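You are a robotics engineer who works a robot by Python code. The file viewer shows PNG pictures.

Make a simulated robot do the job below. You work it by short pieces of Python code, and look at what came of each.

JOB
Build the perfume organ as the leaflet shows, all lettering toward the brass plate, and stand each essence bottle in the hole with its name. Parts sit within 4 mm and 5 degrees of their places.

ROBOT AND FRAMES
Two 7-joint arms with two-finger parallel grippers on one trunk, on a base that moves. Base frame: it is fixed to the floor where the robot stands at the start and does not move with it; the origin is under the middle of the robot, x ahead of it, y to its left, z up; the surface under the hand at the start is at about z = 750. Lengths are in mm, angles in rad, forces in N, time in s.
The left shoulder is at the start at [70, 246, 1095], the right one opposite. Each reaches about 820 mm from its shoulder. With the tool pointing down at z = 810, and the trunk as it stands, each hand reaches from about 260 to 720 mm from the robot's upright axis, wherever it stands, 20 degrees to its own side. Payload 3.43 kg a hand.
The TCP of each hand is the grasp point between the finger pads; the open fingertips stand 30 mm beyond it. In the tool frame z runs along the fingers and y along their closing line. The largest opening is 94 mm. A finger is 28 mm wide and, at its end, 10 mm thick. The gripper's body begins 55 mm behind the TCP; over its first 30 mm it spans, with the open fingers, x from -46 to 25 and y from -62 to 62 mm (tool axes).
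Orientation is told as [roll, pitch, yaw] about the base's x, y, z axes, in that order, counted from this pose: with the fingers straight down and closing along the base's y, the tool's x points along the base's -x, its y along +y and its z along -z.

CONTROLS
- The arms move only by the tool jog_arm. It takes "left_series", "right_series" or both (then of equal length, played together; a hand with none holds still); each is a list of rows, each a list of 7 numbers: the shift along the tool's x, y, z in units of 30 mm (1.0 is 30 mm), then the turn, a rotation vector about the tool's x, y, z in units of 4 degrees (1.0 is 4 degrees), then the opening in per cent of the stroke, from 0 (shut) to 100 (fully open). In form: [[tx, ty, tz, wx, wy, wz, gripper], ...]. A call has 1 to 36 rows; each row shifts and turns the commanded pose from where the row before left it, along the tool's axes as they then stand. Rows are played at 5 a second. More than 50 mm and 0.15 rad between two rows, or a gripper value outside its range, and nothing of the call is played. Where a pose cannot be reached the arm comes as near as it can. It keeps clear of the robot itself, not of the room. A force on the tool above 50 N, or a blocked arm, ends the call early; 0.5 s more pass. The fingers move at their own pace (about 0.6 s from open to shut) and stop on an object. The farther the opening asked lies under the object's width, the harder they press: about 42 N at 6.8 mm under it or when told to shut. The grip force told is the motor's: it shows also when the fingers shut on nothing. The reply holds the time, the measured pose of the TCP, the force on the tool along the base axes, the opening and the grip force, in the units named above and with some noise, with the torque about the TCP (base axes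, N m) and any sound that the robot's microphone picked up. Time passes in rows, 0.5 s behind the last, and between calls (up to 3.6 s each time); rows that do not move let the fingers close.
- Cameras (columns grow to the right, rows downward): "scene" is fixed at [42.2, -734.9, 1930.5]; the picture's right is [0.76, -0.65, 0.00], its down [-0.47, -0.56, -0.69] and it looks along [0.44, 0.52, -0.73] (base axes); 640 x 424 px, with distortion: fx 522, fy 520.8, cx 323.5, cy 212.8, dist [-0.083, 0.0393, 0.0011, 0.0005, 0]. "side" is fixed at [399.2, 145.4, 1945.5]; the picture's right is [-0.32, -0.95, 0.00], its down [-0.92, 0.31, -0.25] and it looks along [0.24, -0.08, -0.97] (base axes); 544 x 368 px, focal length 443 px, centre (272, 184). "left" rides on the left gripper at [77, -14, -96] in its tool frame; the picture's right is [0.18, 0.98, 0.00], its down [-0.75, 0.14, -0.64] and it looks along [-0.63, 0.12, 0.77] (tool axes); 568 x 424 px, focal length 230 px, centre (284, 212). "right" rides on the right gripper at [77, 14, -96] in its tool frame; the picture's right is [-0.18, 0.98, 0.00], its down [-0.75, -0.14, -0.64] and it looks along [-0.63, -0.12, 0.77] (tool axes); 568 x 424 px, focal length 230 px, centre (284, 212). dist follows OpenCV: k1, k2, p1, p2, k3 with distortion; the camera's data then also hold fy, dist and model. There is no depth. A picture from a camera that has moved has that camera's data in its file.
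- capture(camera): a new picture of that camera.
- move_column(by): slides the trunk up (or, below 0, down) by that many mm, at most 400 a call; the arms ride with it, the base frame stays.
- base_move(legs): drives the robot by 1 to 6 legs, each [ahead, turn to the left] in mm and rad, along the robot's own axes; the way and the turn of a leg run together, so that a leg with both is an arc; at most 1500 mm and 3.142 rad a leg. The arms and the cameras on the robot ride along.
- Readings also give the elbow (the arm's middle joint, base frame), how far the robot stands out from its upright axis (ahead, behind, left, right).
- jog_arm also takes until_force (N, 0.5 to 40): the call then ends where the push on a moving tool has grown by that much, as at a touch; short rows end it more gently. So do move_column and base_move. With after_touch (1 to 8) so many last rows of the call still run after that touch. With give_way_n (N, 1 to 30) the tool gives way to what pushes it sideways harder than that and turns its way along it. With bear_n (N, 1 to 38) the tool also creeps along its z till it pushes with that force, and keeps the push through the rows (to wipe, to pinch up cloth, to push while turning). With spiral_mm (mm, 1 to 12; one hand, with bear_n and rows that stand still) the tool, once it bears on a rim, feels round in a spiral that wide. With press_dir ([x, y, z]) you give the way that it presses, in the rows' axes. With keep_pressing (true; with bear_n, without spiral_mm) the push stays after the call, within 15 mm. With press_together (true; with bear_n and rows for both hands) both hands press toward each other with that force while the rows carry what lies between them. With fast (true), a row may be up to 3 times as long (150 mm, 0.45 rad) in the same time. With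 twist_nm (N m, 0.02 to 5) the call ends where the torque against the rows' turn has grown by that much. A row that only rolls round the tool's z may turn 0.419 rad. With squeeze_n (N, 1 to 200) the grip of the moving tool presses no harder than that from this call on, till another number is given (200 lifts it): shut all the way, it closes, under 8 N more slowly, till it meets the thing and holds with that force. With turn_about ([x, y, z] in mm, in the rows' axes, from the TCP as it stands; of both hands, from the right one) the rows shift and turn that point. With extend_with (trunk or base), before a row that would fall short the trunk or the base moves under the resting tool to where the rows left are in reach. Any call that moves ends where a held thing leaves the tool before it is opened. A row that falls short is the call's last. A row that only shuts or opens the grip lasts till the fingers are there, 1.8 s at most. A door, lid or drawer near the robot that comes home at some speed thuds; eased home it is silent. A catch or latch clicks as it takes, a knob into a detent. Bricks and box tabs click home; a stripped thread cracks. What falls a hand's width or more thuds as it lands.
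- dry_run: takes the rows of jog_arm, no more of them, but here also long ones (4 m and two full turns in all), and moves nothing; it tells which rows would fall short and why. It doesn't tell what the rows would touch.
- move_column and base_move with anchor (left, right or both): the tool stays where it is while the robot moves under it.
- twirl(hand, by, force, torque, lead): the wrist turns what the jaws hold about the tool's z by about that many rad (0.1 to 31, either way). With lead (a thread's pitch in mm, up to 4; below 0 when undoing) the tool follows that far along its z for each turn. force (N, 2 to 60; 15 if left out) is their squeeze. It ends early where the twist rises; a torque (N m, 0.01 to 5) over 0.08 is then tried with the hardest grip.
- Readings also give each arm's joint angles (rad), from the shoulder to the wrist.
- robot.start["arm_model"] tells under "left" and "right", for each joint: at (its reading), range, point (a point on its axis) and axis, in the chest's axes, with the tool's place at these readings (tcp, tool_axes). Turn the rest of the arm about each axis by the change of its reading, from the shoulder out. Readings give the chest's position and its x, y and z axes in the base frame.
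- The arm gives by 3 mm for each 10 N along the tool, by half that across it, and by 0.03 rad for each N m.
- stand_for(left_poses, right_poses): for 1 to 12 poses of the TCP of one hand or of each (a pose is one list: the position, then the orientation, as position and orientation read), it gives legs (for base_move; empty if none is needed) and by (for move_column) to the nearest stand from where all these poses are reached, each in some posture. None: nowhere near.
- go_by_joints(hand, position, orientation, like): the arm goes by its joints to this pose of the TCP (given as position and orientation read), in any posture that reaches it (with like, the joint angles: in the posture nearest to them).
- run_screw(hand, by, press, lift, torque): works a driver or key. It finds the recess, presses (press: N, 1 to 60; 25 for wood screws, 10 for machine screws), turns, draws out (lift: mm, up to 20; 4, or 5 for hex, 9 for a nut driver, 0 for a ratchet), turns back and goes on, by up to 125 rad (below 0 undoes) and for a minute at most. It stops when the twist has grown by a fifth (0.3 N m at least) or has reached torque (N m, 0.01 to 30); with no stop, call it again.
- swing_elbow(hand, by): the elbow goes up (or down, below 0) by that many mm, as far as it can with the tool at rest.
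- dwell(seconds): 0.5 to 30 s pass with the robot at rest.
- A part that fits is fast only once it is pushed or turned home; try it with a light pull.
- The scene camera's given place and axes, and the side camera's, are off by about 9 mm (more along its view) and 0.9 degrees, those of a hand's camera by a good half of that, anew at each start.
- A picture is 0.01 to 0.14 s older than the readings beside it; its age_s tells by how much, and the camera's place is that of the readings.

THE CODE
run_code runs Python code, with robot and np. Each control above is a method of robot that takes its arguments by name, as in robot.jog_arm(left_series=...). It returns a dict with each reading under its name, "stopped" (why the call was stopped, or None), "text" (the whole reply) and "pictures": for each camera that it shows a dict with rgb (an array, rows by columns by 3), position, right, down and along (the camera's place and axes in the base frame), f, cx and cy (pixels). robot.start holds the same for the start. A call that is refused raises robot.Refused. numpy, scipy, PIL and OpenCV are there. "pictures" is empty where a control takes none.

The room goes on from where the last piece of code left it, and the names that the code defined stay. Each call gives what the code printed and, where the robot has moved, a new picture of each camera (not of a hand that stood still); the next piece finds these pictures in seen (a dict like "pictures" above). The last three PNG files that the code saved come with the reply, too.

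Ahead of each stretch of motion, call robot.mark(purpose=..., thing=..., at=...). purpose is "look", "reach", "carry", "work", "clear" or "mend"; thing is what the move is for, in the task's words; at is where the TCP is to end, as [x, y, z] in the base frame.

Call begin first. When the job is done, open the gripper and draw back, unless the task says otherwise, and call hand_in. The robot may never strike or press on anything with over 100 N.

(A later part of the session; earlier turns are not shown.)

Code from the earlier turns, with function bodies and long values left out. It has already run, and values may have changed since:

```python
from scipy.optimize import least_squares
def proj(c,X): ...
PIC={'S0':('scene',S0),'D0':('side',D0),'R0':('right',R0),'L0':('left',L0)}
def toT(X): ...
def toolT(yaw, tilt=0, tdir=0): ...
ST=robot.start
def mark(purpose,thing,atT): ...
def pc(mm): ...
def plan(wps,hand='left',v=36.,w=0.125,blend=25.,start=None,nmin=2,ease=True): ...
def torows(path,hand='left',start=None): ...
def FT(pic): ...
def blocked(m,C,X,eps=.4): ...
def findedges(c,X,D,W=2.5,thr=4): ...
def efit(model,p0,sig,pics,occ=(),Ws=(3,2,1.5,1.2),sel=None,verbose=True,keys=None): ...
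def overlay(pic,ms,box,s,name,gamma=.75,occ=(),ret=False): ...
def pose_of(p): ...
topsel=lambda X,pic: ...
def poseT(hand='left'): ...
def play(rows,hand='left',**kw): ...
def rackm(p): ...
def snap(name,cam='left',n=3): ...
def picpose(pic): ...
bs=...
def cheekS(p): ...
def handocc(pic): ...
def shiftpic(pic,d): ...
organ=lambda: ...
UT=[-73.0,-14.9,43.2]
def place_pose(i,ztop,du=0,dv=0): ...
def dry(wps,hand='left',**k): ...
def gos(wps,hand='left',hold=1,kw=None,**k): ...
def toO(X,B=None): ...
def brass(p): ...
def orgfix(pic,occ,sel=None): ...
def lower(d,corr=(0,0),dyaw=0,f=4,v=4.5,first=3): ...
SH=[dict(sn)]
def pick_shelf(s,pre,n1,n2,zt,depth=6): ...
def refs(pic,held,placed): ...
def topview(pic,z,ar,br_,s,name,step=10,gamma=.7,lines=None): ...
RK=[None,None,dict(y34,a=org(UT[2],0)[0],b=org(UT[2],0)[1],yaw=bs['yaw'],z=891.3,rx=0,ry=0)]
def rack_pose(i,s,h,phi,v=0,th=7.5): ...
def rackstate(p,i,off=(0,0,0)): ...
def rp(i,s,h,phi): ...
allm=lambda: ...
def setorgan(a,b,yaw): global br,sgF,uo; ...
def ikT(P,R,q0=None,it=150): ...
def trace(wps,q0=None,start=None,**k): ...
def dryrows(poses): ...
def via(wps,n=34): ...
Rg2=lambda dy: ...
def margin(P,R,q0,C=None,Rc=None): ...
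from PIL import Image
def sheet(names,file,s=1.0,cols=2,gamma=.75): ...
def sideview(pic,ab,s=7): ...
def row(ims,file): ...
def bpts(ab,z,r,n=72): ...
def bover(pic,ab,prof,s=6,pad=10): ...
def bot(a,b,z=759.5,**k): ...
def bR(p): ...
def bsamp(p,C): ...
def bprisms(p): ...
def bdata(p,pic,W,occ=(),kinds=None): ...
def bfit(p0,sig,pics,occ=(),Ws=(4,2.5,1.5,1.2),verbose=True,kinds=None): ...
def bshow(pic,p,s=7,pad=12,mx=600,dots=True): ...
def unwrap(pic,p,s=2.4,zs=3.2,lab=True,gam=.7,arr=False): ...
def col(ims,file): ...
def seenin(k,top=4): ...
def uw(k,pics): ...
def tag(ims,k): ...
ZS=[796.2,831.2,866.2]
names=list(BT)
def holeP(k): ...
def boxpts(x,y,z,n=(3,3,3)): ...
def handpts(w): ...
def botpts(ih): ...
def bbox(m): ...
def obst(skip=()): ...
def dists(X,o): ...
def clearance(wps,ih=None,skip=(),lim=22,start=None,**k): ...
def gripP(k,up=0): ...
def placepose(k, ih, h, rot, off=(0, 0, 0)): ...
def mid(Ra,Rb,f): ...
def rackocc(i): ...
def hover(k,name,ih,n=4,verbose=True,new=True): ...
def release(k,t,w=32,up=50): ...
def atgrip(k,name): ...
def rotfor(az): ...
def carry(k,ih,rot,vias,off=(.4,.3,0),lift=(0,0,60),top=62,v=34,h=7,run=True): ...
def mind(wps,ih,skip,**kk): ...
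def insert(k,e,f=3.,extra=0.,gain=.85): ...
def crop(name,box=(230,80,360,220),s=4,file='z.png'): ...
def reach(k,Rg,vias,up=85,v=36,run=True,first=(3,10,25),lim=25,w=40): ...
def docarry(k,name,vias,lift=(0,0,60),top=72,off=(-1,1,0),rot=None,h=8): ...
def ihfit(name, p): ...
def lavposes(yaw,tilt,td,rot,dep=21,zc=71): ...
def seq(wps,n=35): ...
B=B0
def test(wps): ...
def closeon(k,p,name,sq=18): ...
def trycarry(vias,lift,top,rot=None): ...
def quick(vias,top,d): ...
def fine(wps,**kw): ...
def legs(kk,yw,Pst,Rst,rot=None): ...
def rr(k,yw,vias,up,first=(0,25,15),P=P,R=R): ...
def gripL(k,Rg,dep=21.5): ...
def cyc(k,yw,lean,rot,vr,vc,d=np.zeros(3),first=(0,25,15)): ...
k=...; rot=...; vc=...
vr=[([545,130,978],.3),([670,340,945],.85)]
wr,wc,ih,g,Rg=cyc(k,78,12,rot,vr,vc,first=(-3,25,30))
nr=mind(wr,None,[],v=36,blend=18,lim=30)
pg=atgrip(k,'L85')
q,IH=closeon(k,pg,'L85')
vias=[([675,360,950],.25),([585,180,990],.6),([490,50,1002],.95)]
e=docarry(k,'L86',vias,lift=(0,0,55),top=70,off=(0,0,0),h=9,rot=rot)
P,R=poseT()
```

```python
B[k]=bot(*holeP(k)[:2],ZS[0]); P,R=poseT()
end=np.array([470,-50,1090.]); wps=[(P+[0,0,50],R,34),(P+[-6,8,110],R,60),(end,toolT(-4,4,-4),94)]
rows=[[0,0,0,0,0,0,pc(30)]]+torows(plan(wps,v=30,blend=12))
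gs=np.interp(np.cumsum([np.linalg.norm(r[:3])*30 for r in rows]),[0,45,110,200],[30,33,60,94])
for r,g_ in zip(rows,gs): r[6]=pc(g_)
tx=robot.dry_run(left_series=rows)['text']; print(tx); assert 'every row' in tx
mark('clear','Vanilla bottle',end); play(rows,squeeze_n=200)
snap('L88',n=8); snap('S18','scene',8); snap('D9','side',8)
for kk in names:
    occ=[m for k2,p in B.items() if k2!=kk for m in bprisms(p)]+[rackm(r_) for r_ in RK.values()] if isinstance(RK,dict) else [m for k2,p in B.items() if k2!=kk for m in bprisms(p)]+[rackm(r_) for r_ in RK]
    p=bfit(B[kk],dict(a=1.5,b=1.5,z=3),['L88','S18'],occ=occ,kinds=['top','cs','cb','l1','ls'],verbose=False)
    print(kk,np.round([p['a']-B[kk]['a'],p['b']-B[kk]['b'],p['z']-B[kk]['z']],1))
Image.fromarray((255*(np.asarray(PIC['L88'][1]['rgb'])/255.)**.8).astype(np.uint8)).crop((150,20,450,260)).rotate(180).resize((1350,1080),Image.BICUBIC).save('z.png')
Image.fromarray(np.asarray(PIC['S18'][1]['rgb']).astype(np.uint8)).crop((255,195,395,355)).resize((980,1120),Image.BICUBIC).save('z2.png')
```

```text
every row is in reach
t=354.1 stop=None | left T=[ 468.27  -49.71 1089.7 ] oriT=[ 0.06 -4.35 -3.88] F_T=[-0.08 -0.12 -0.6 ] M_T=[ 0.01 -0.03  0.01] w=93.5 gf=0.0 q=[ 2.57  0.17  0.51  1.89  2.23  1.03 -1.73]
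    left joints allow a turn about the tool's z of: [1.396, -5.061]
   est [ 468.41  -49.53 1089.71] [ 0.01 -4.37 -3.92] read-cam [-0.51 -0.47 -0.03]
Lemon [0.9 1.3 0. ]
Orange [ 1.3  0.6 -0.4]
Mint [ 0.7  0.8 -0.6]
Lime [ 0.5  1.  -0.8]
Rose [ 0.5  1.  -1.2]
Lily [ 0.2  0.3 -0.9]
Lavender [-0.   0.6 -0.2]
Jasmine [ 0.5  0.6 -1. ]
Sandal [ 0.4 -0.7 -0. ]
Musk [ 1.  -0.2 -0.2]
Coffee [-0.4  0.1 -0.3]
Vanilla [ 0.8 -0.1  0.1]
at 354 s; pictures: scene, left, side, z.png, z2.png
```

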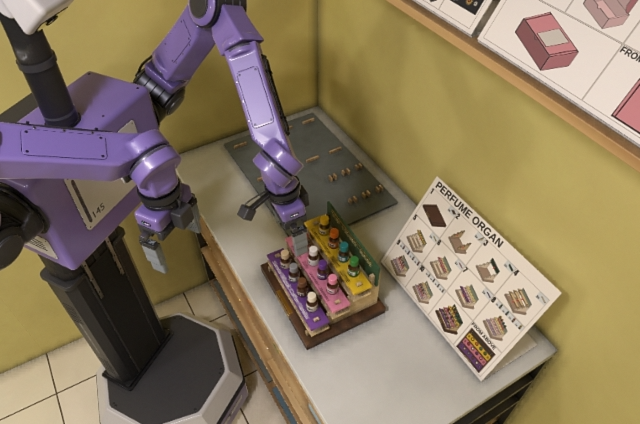

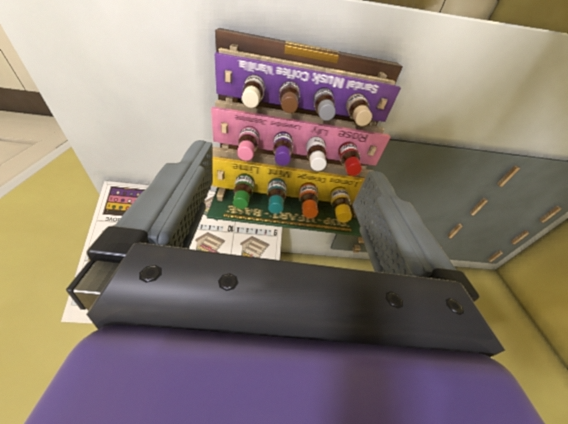

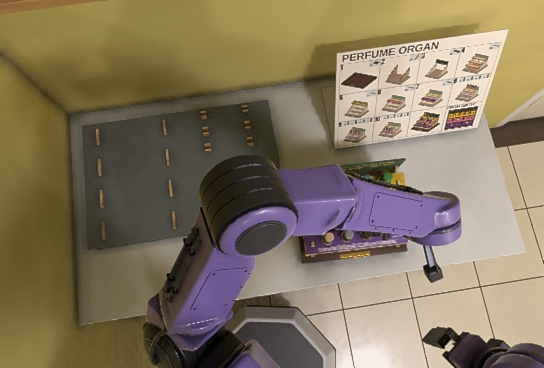

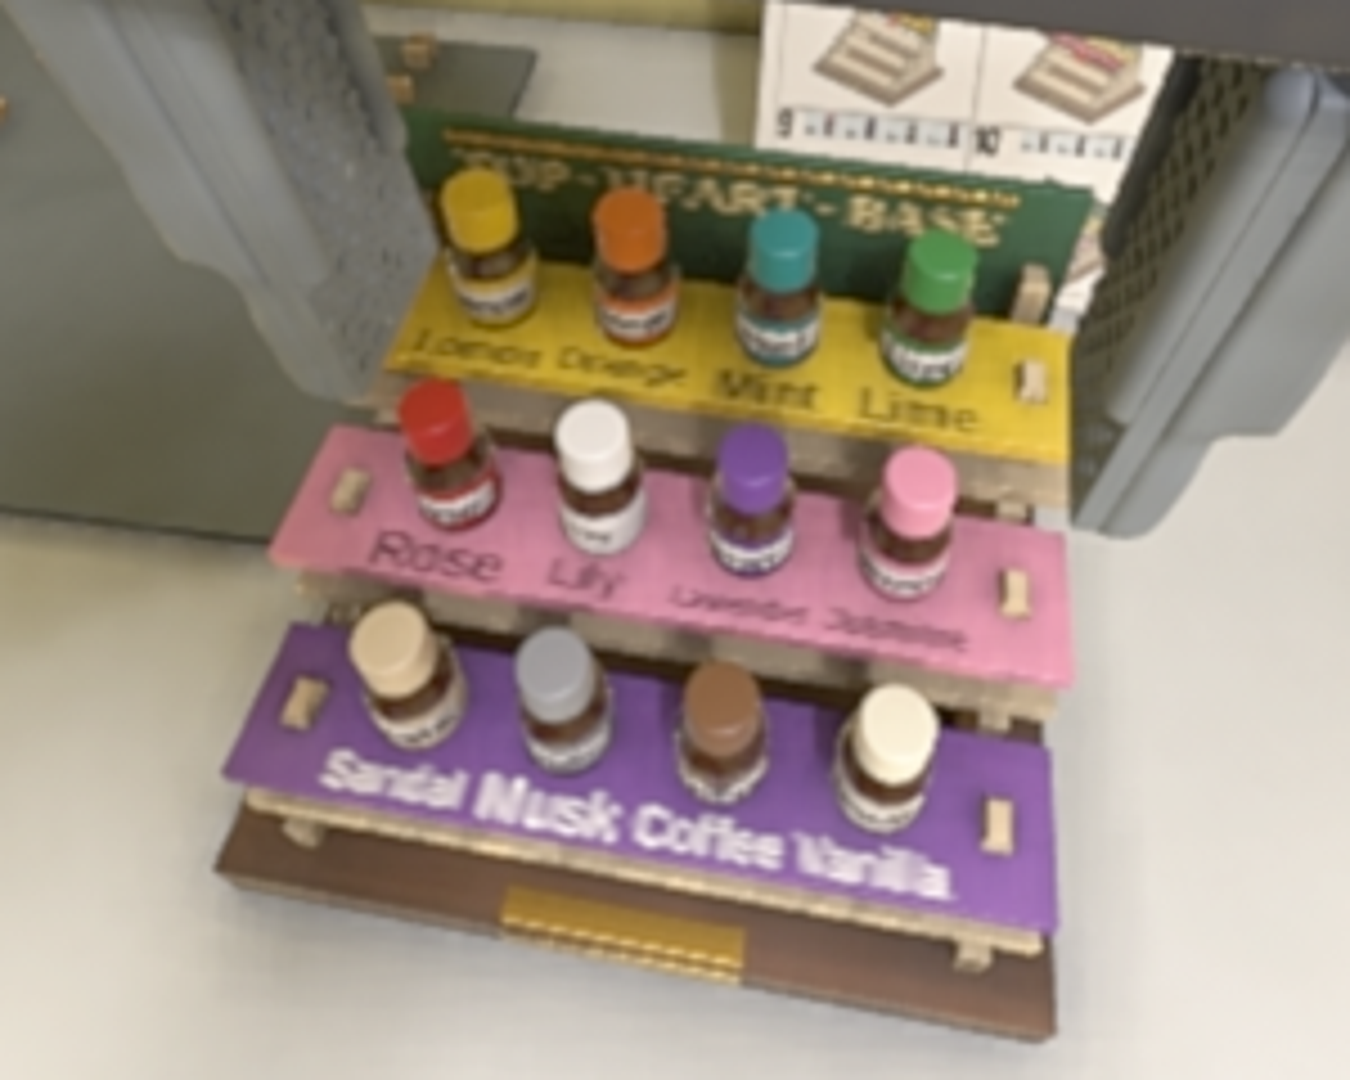

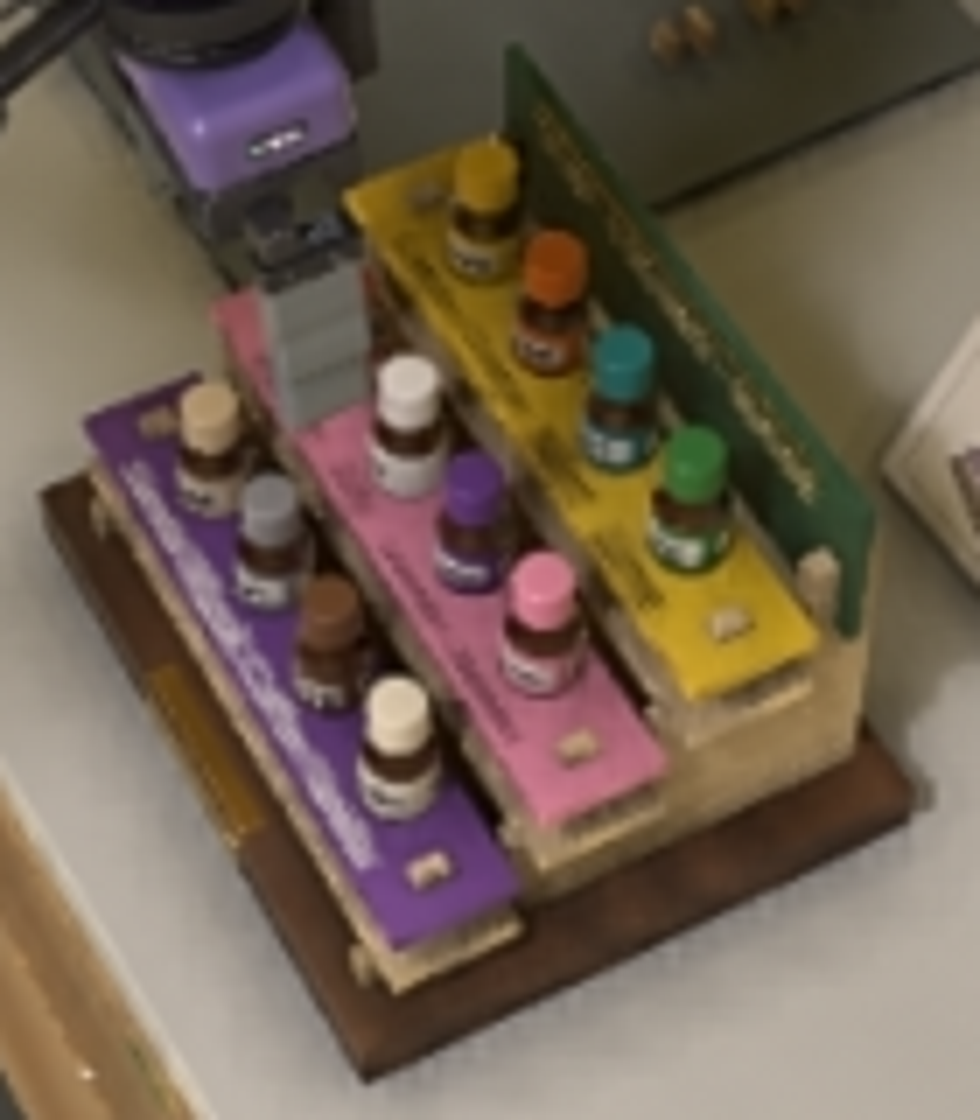

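```python
bo=[m for p in B.values() for m in bprisms(p)]
for i in range(3):
    q_=efit(rackm,RK[i],dict(a=2,b=1.5,z=2,yaw=.7,rx=1,ry=1.5),['L88','L74','S18'],sel=topsel,Ws=(2,1.5,1.2),occ=bo+[rackm(RK[j]) for j in range(3) if j!=i],verbose=False); print('rack',i,end=' '); rackstate(q_,i)
for i in range(3):
    s_=efit(rackm,SH[i],dict(a=2,b=2,z=2,yaw=.5),['L88','L74','L71','L66','S18'],Ws=(2,1.5,1.2),occ=bo+[rackm(RK[j]) for j in range(3)]+[rackm(SH[j]) for j in range(3) if j!=i]+organ(),verbose=False)
    print('shelf',i,(toO(np.array([s_['a'],s_['b'],s_['z']]))-[UT[i],0,ZS[i]]).round(1),round(s_['yaw']-bs['yaw'],2))
overlay('L64',organ()[-1:],(280,60,540,290),4,'o.png',occ=bo+[rackm(r_) for r_ in (RK[0],RK[1],RK[2])])
print(ST['right_grip_width'],ST['left_grip_width'])
```

```text
rack 0 s,v,h [ 1.49  0.24 -0.41] dyaw 0.01 rx 0.04 phi 4.22
rack 1 s,v,h [ 1.02  0.48 -0.17] dyaw 0.16 rx 0.18 phi 0.22
rack 2 s,v,h [ 1.56  0.78 -0.15] dyaw 0.16 rx 0.21 phi 0.68
shelf 0 [-0.1 -0.8  0.8] -0.2
shelf 1 [ 0.7 -1.2  0.8] 0.07
shelf 2 [0.2 0.7 0.5] -0.16
93.9 93.5
at 354 s; pictures: o.png
```

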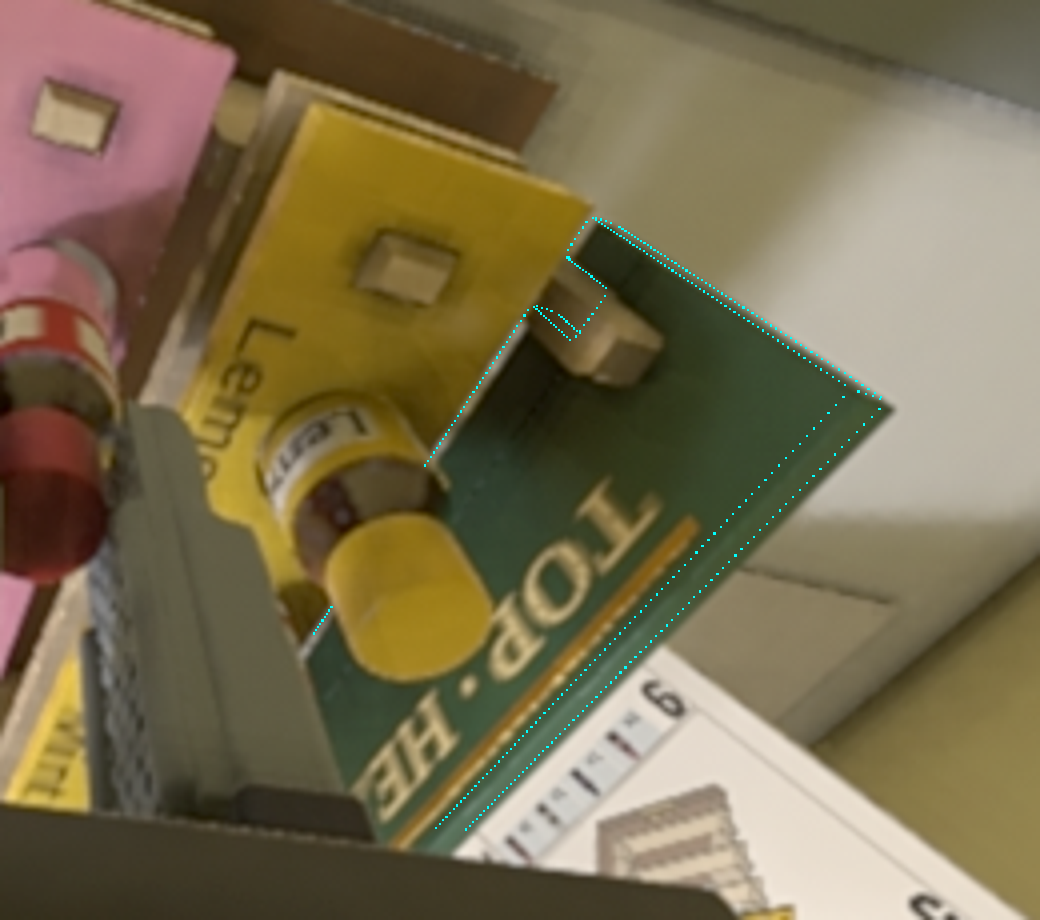

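```python
def endtilt(i,pic,side):
    r_=RK[i]; c=FT(pic); R_,t_=pose_of(r_); u=np.linspace(-21,21,29); D=np.tile(R_[:,0],(len(u),1))
    X=np.c_[u,np.full(len(u),side*r_['L']/2),0*u]@R_.T+t_
    vis=np.ones(len(u),bool)
    for o in handocc(pic)+bo: vis&=~blocked(o,c['position'],X)
    e_,n_,w_=findedges(c,X,D,2.5); ok=vis&(w_>.3)
    if ok.sum()<14: return None
    off=((e_-proj(c,X))*n_).sum(1); dz=((proj(c,X+[0,0,1])-proj(c,X))*n_).sum(1)
    if np.abs(dz).mean()<.3: return None
    s=least_squares(lambda x:(off-dz*(x[0]+x[1]*u))[ok]/.15,[0,0],loss='cauchy'); return round(float(np.degrees(s.x[1])),1)
for pic,side in(('L48',-1),('L49b',-1),('L55',-1),('L58',-1),('L61',-1),('L64',-1),('L71',1),('L72',1),('L74',1),('L75',1),('L77',-1),('L80',1),('L83',1),('L83',-1),('L84',1),('L84',-1),('L86',1),('L87',1)):
    print(pic,side,'purple',endtilt(0,pic,side),'pink',endtilt(1,pic,side))
```

```text
L48 -1 purple None pink None
L49b -1 purple 0.7 pink None
L55 -1 purple 0.2 pink None
L58 -1 purple -0.3 pink 0.1
L61 -1 purple 0.1 pink -0.3
L64 -1 purple None pink None
L71 1 purple -0.6 pink 0.4
L72 1 purple 0.0 pink -1.3
L74 1 purple -0.1 pink -0.0
L75 1 purple None pink 0.1
L77 -1 purple None pink None
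L80 1 purple None pink None
L83 1 purple -0.2 pink -0.1
L83 -1 purple -0.0 pink -0.3
L84 1 purple 0.0 pink 0.3
L84 -1 purple 0.0 pink -0.2
L86 1 purple 0.1 pink 0.1
L87 1 purple 0.1 pink 0.1
at 354 s; pictures: none, as the robot has not moved
```

Request:
hand_in()

```text
Handed in.
```

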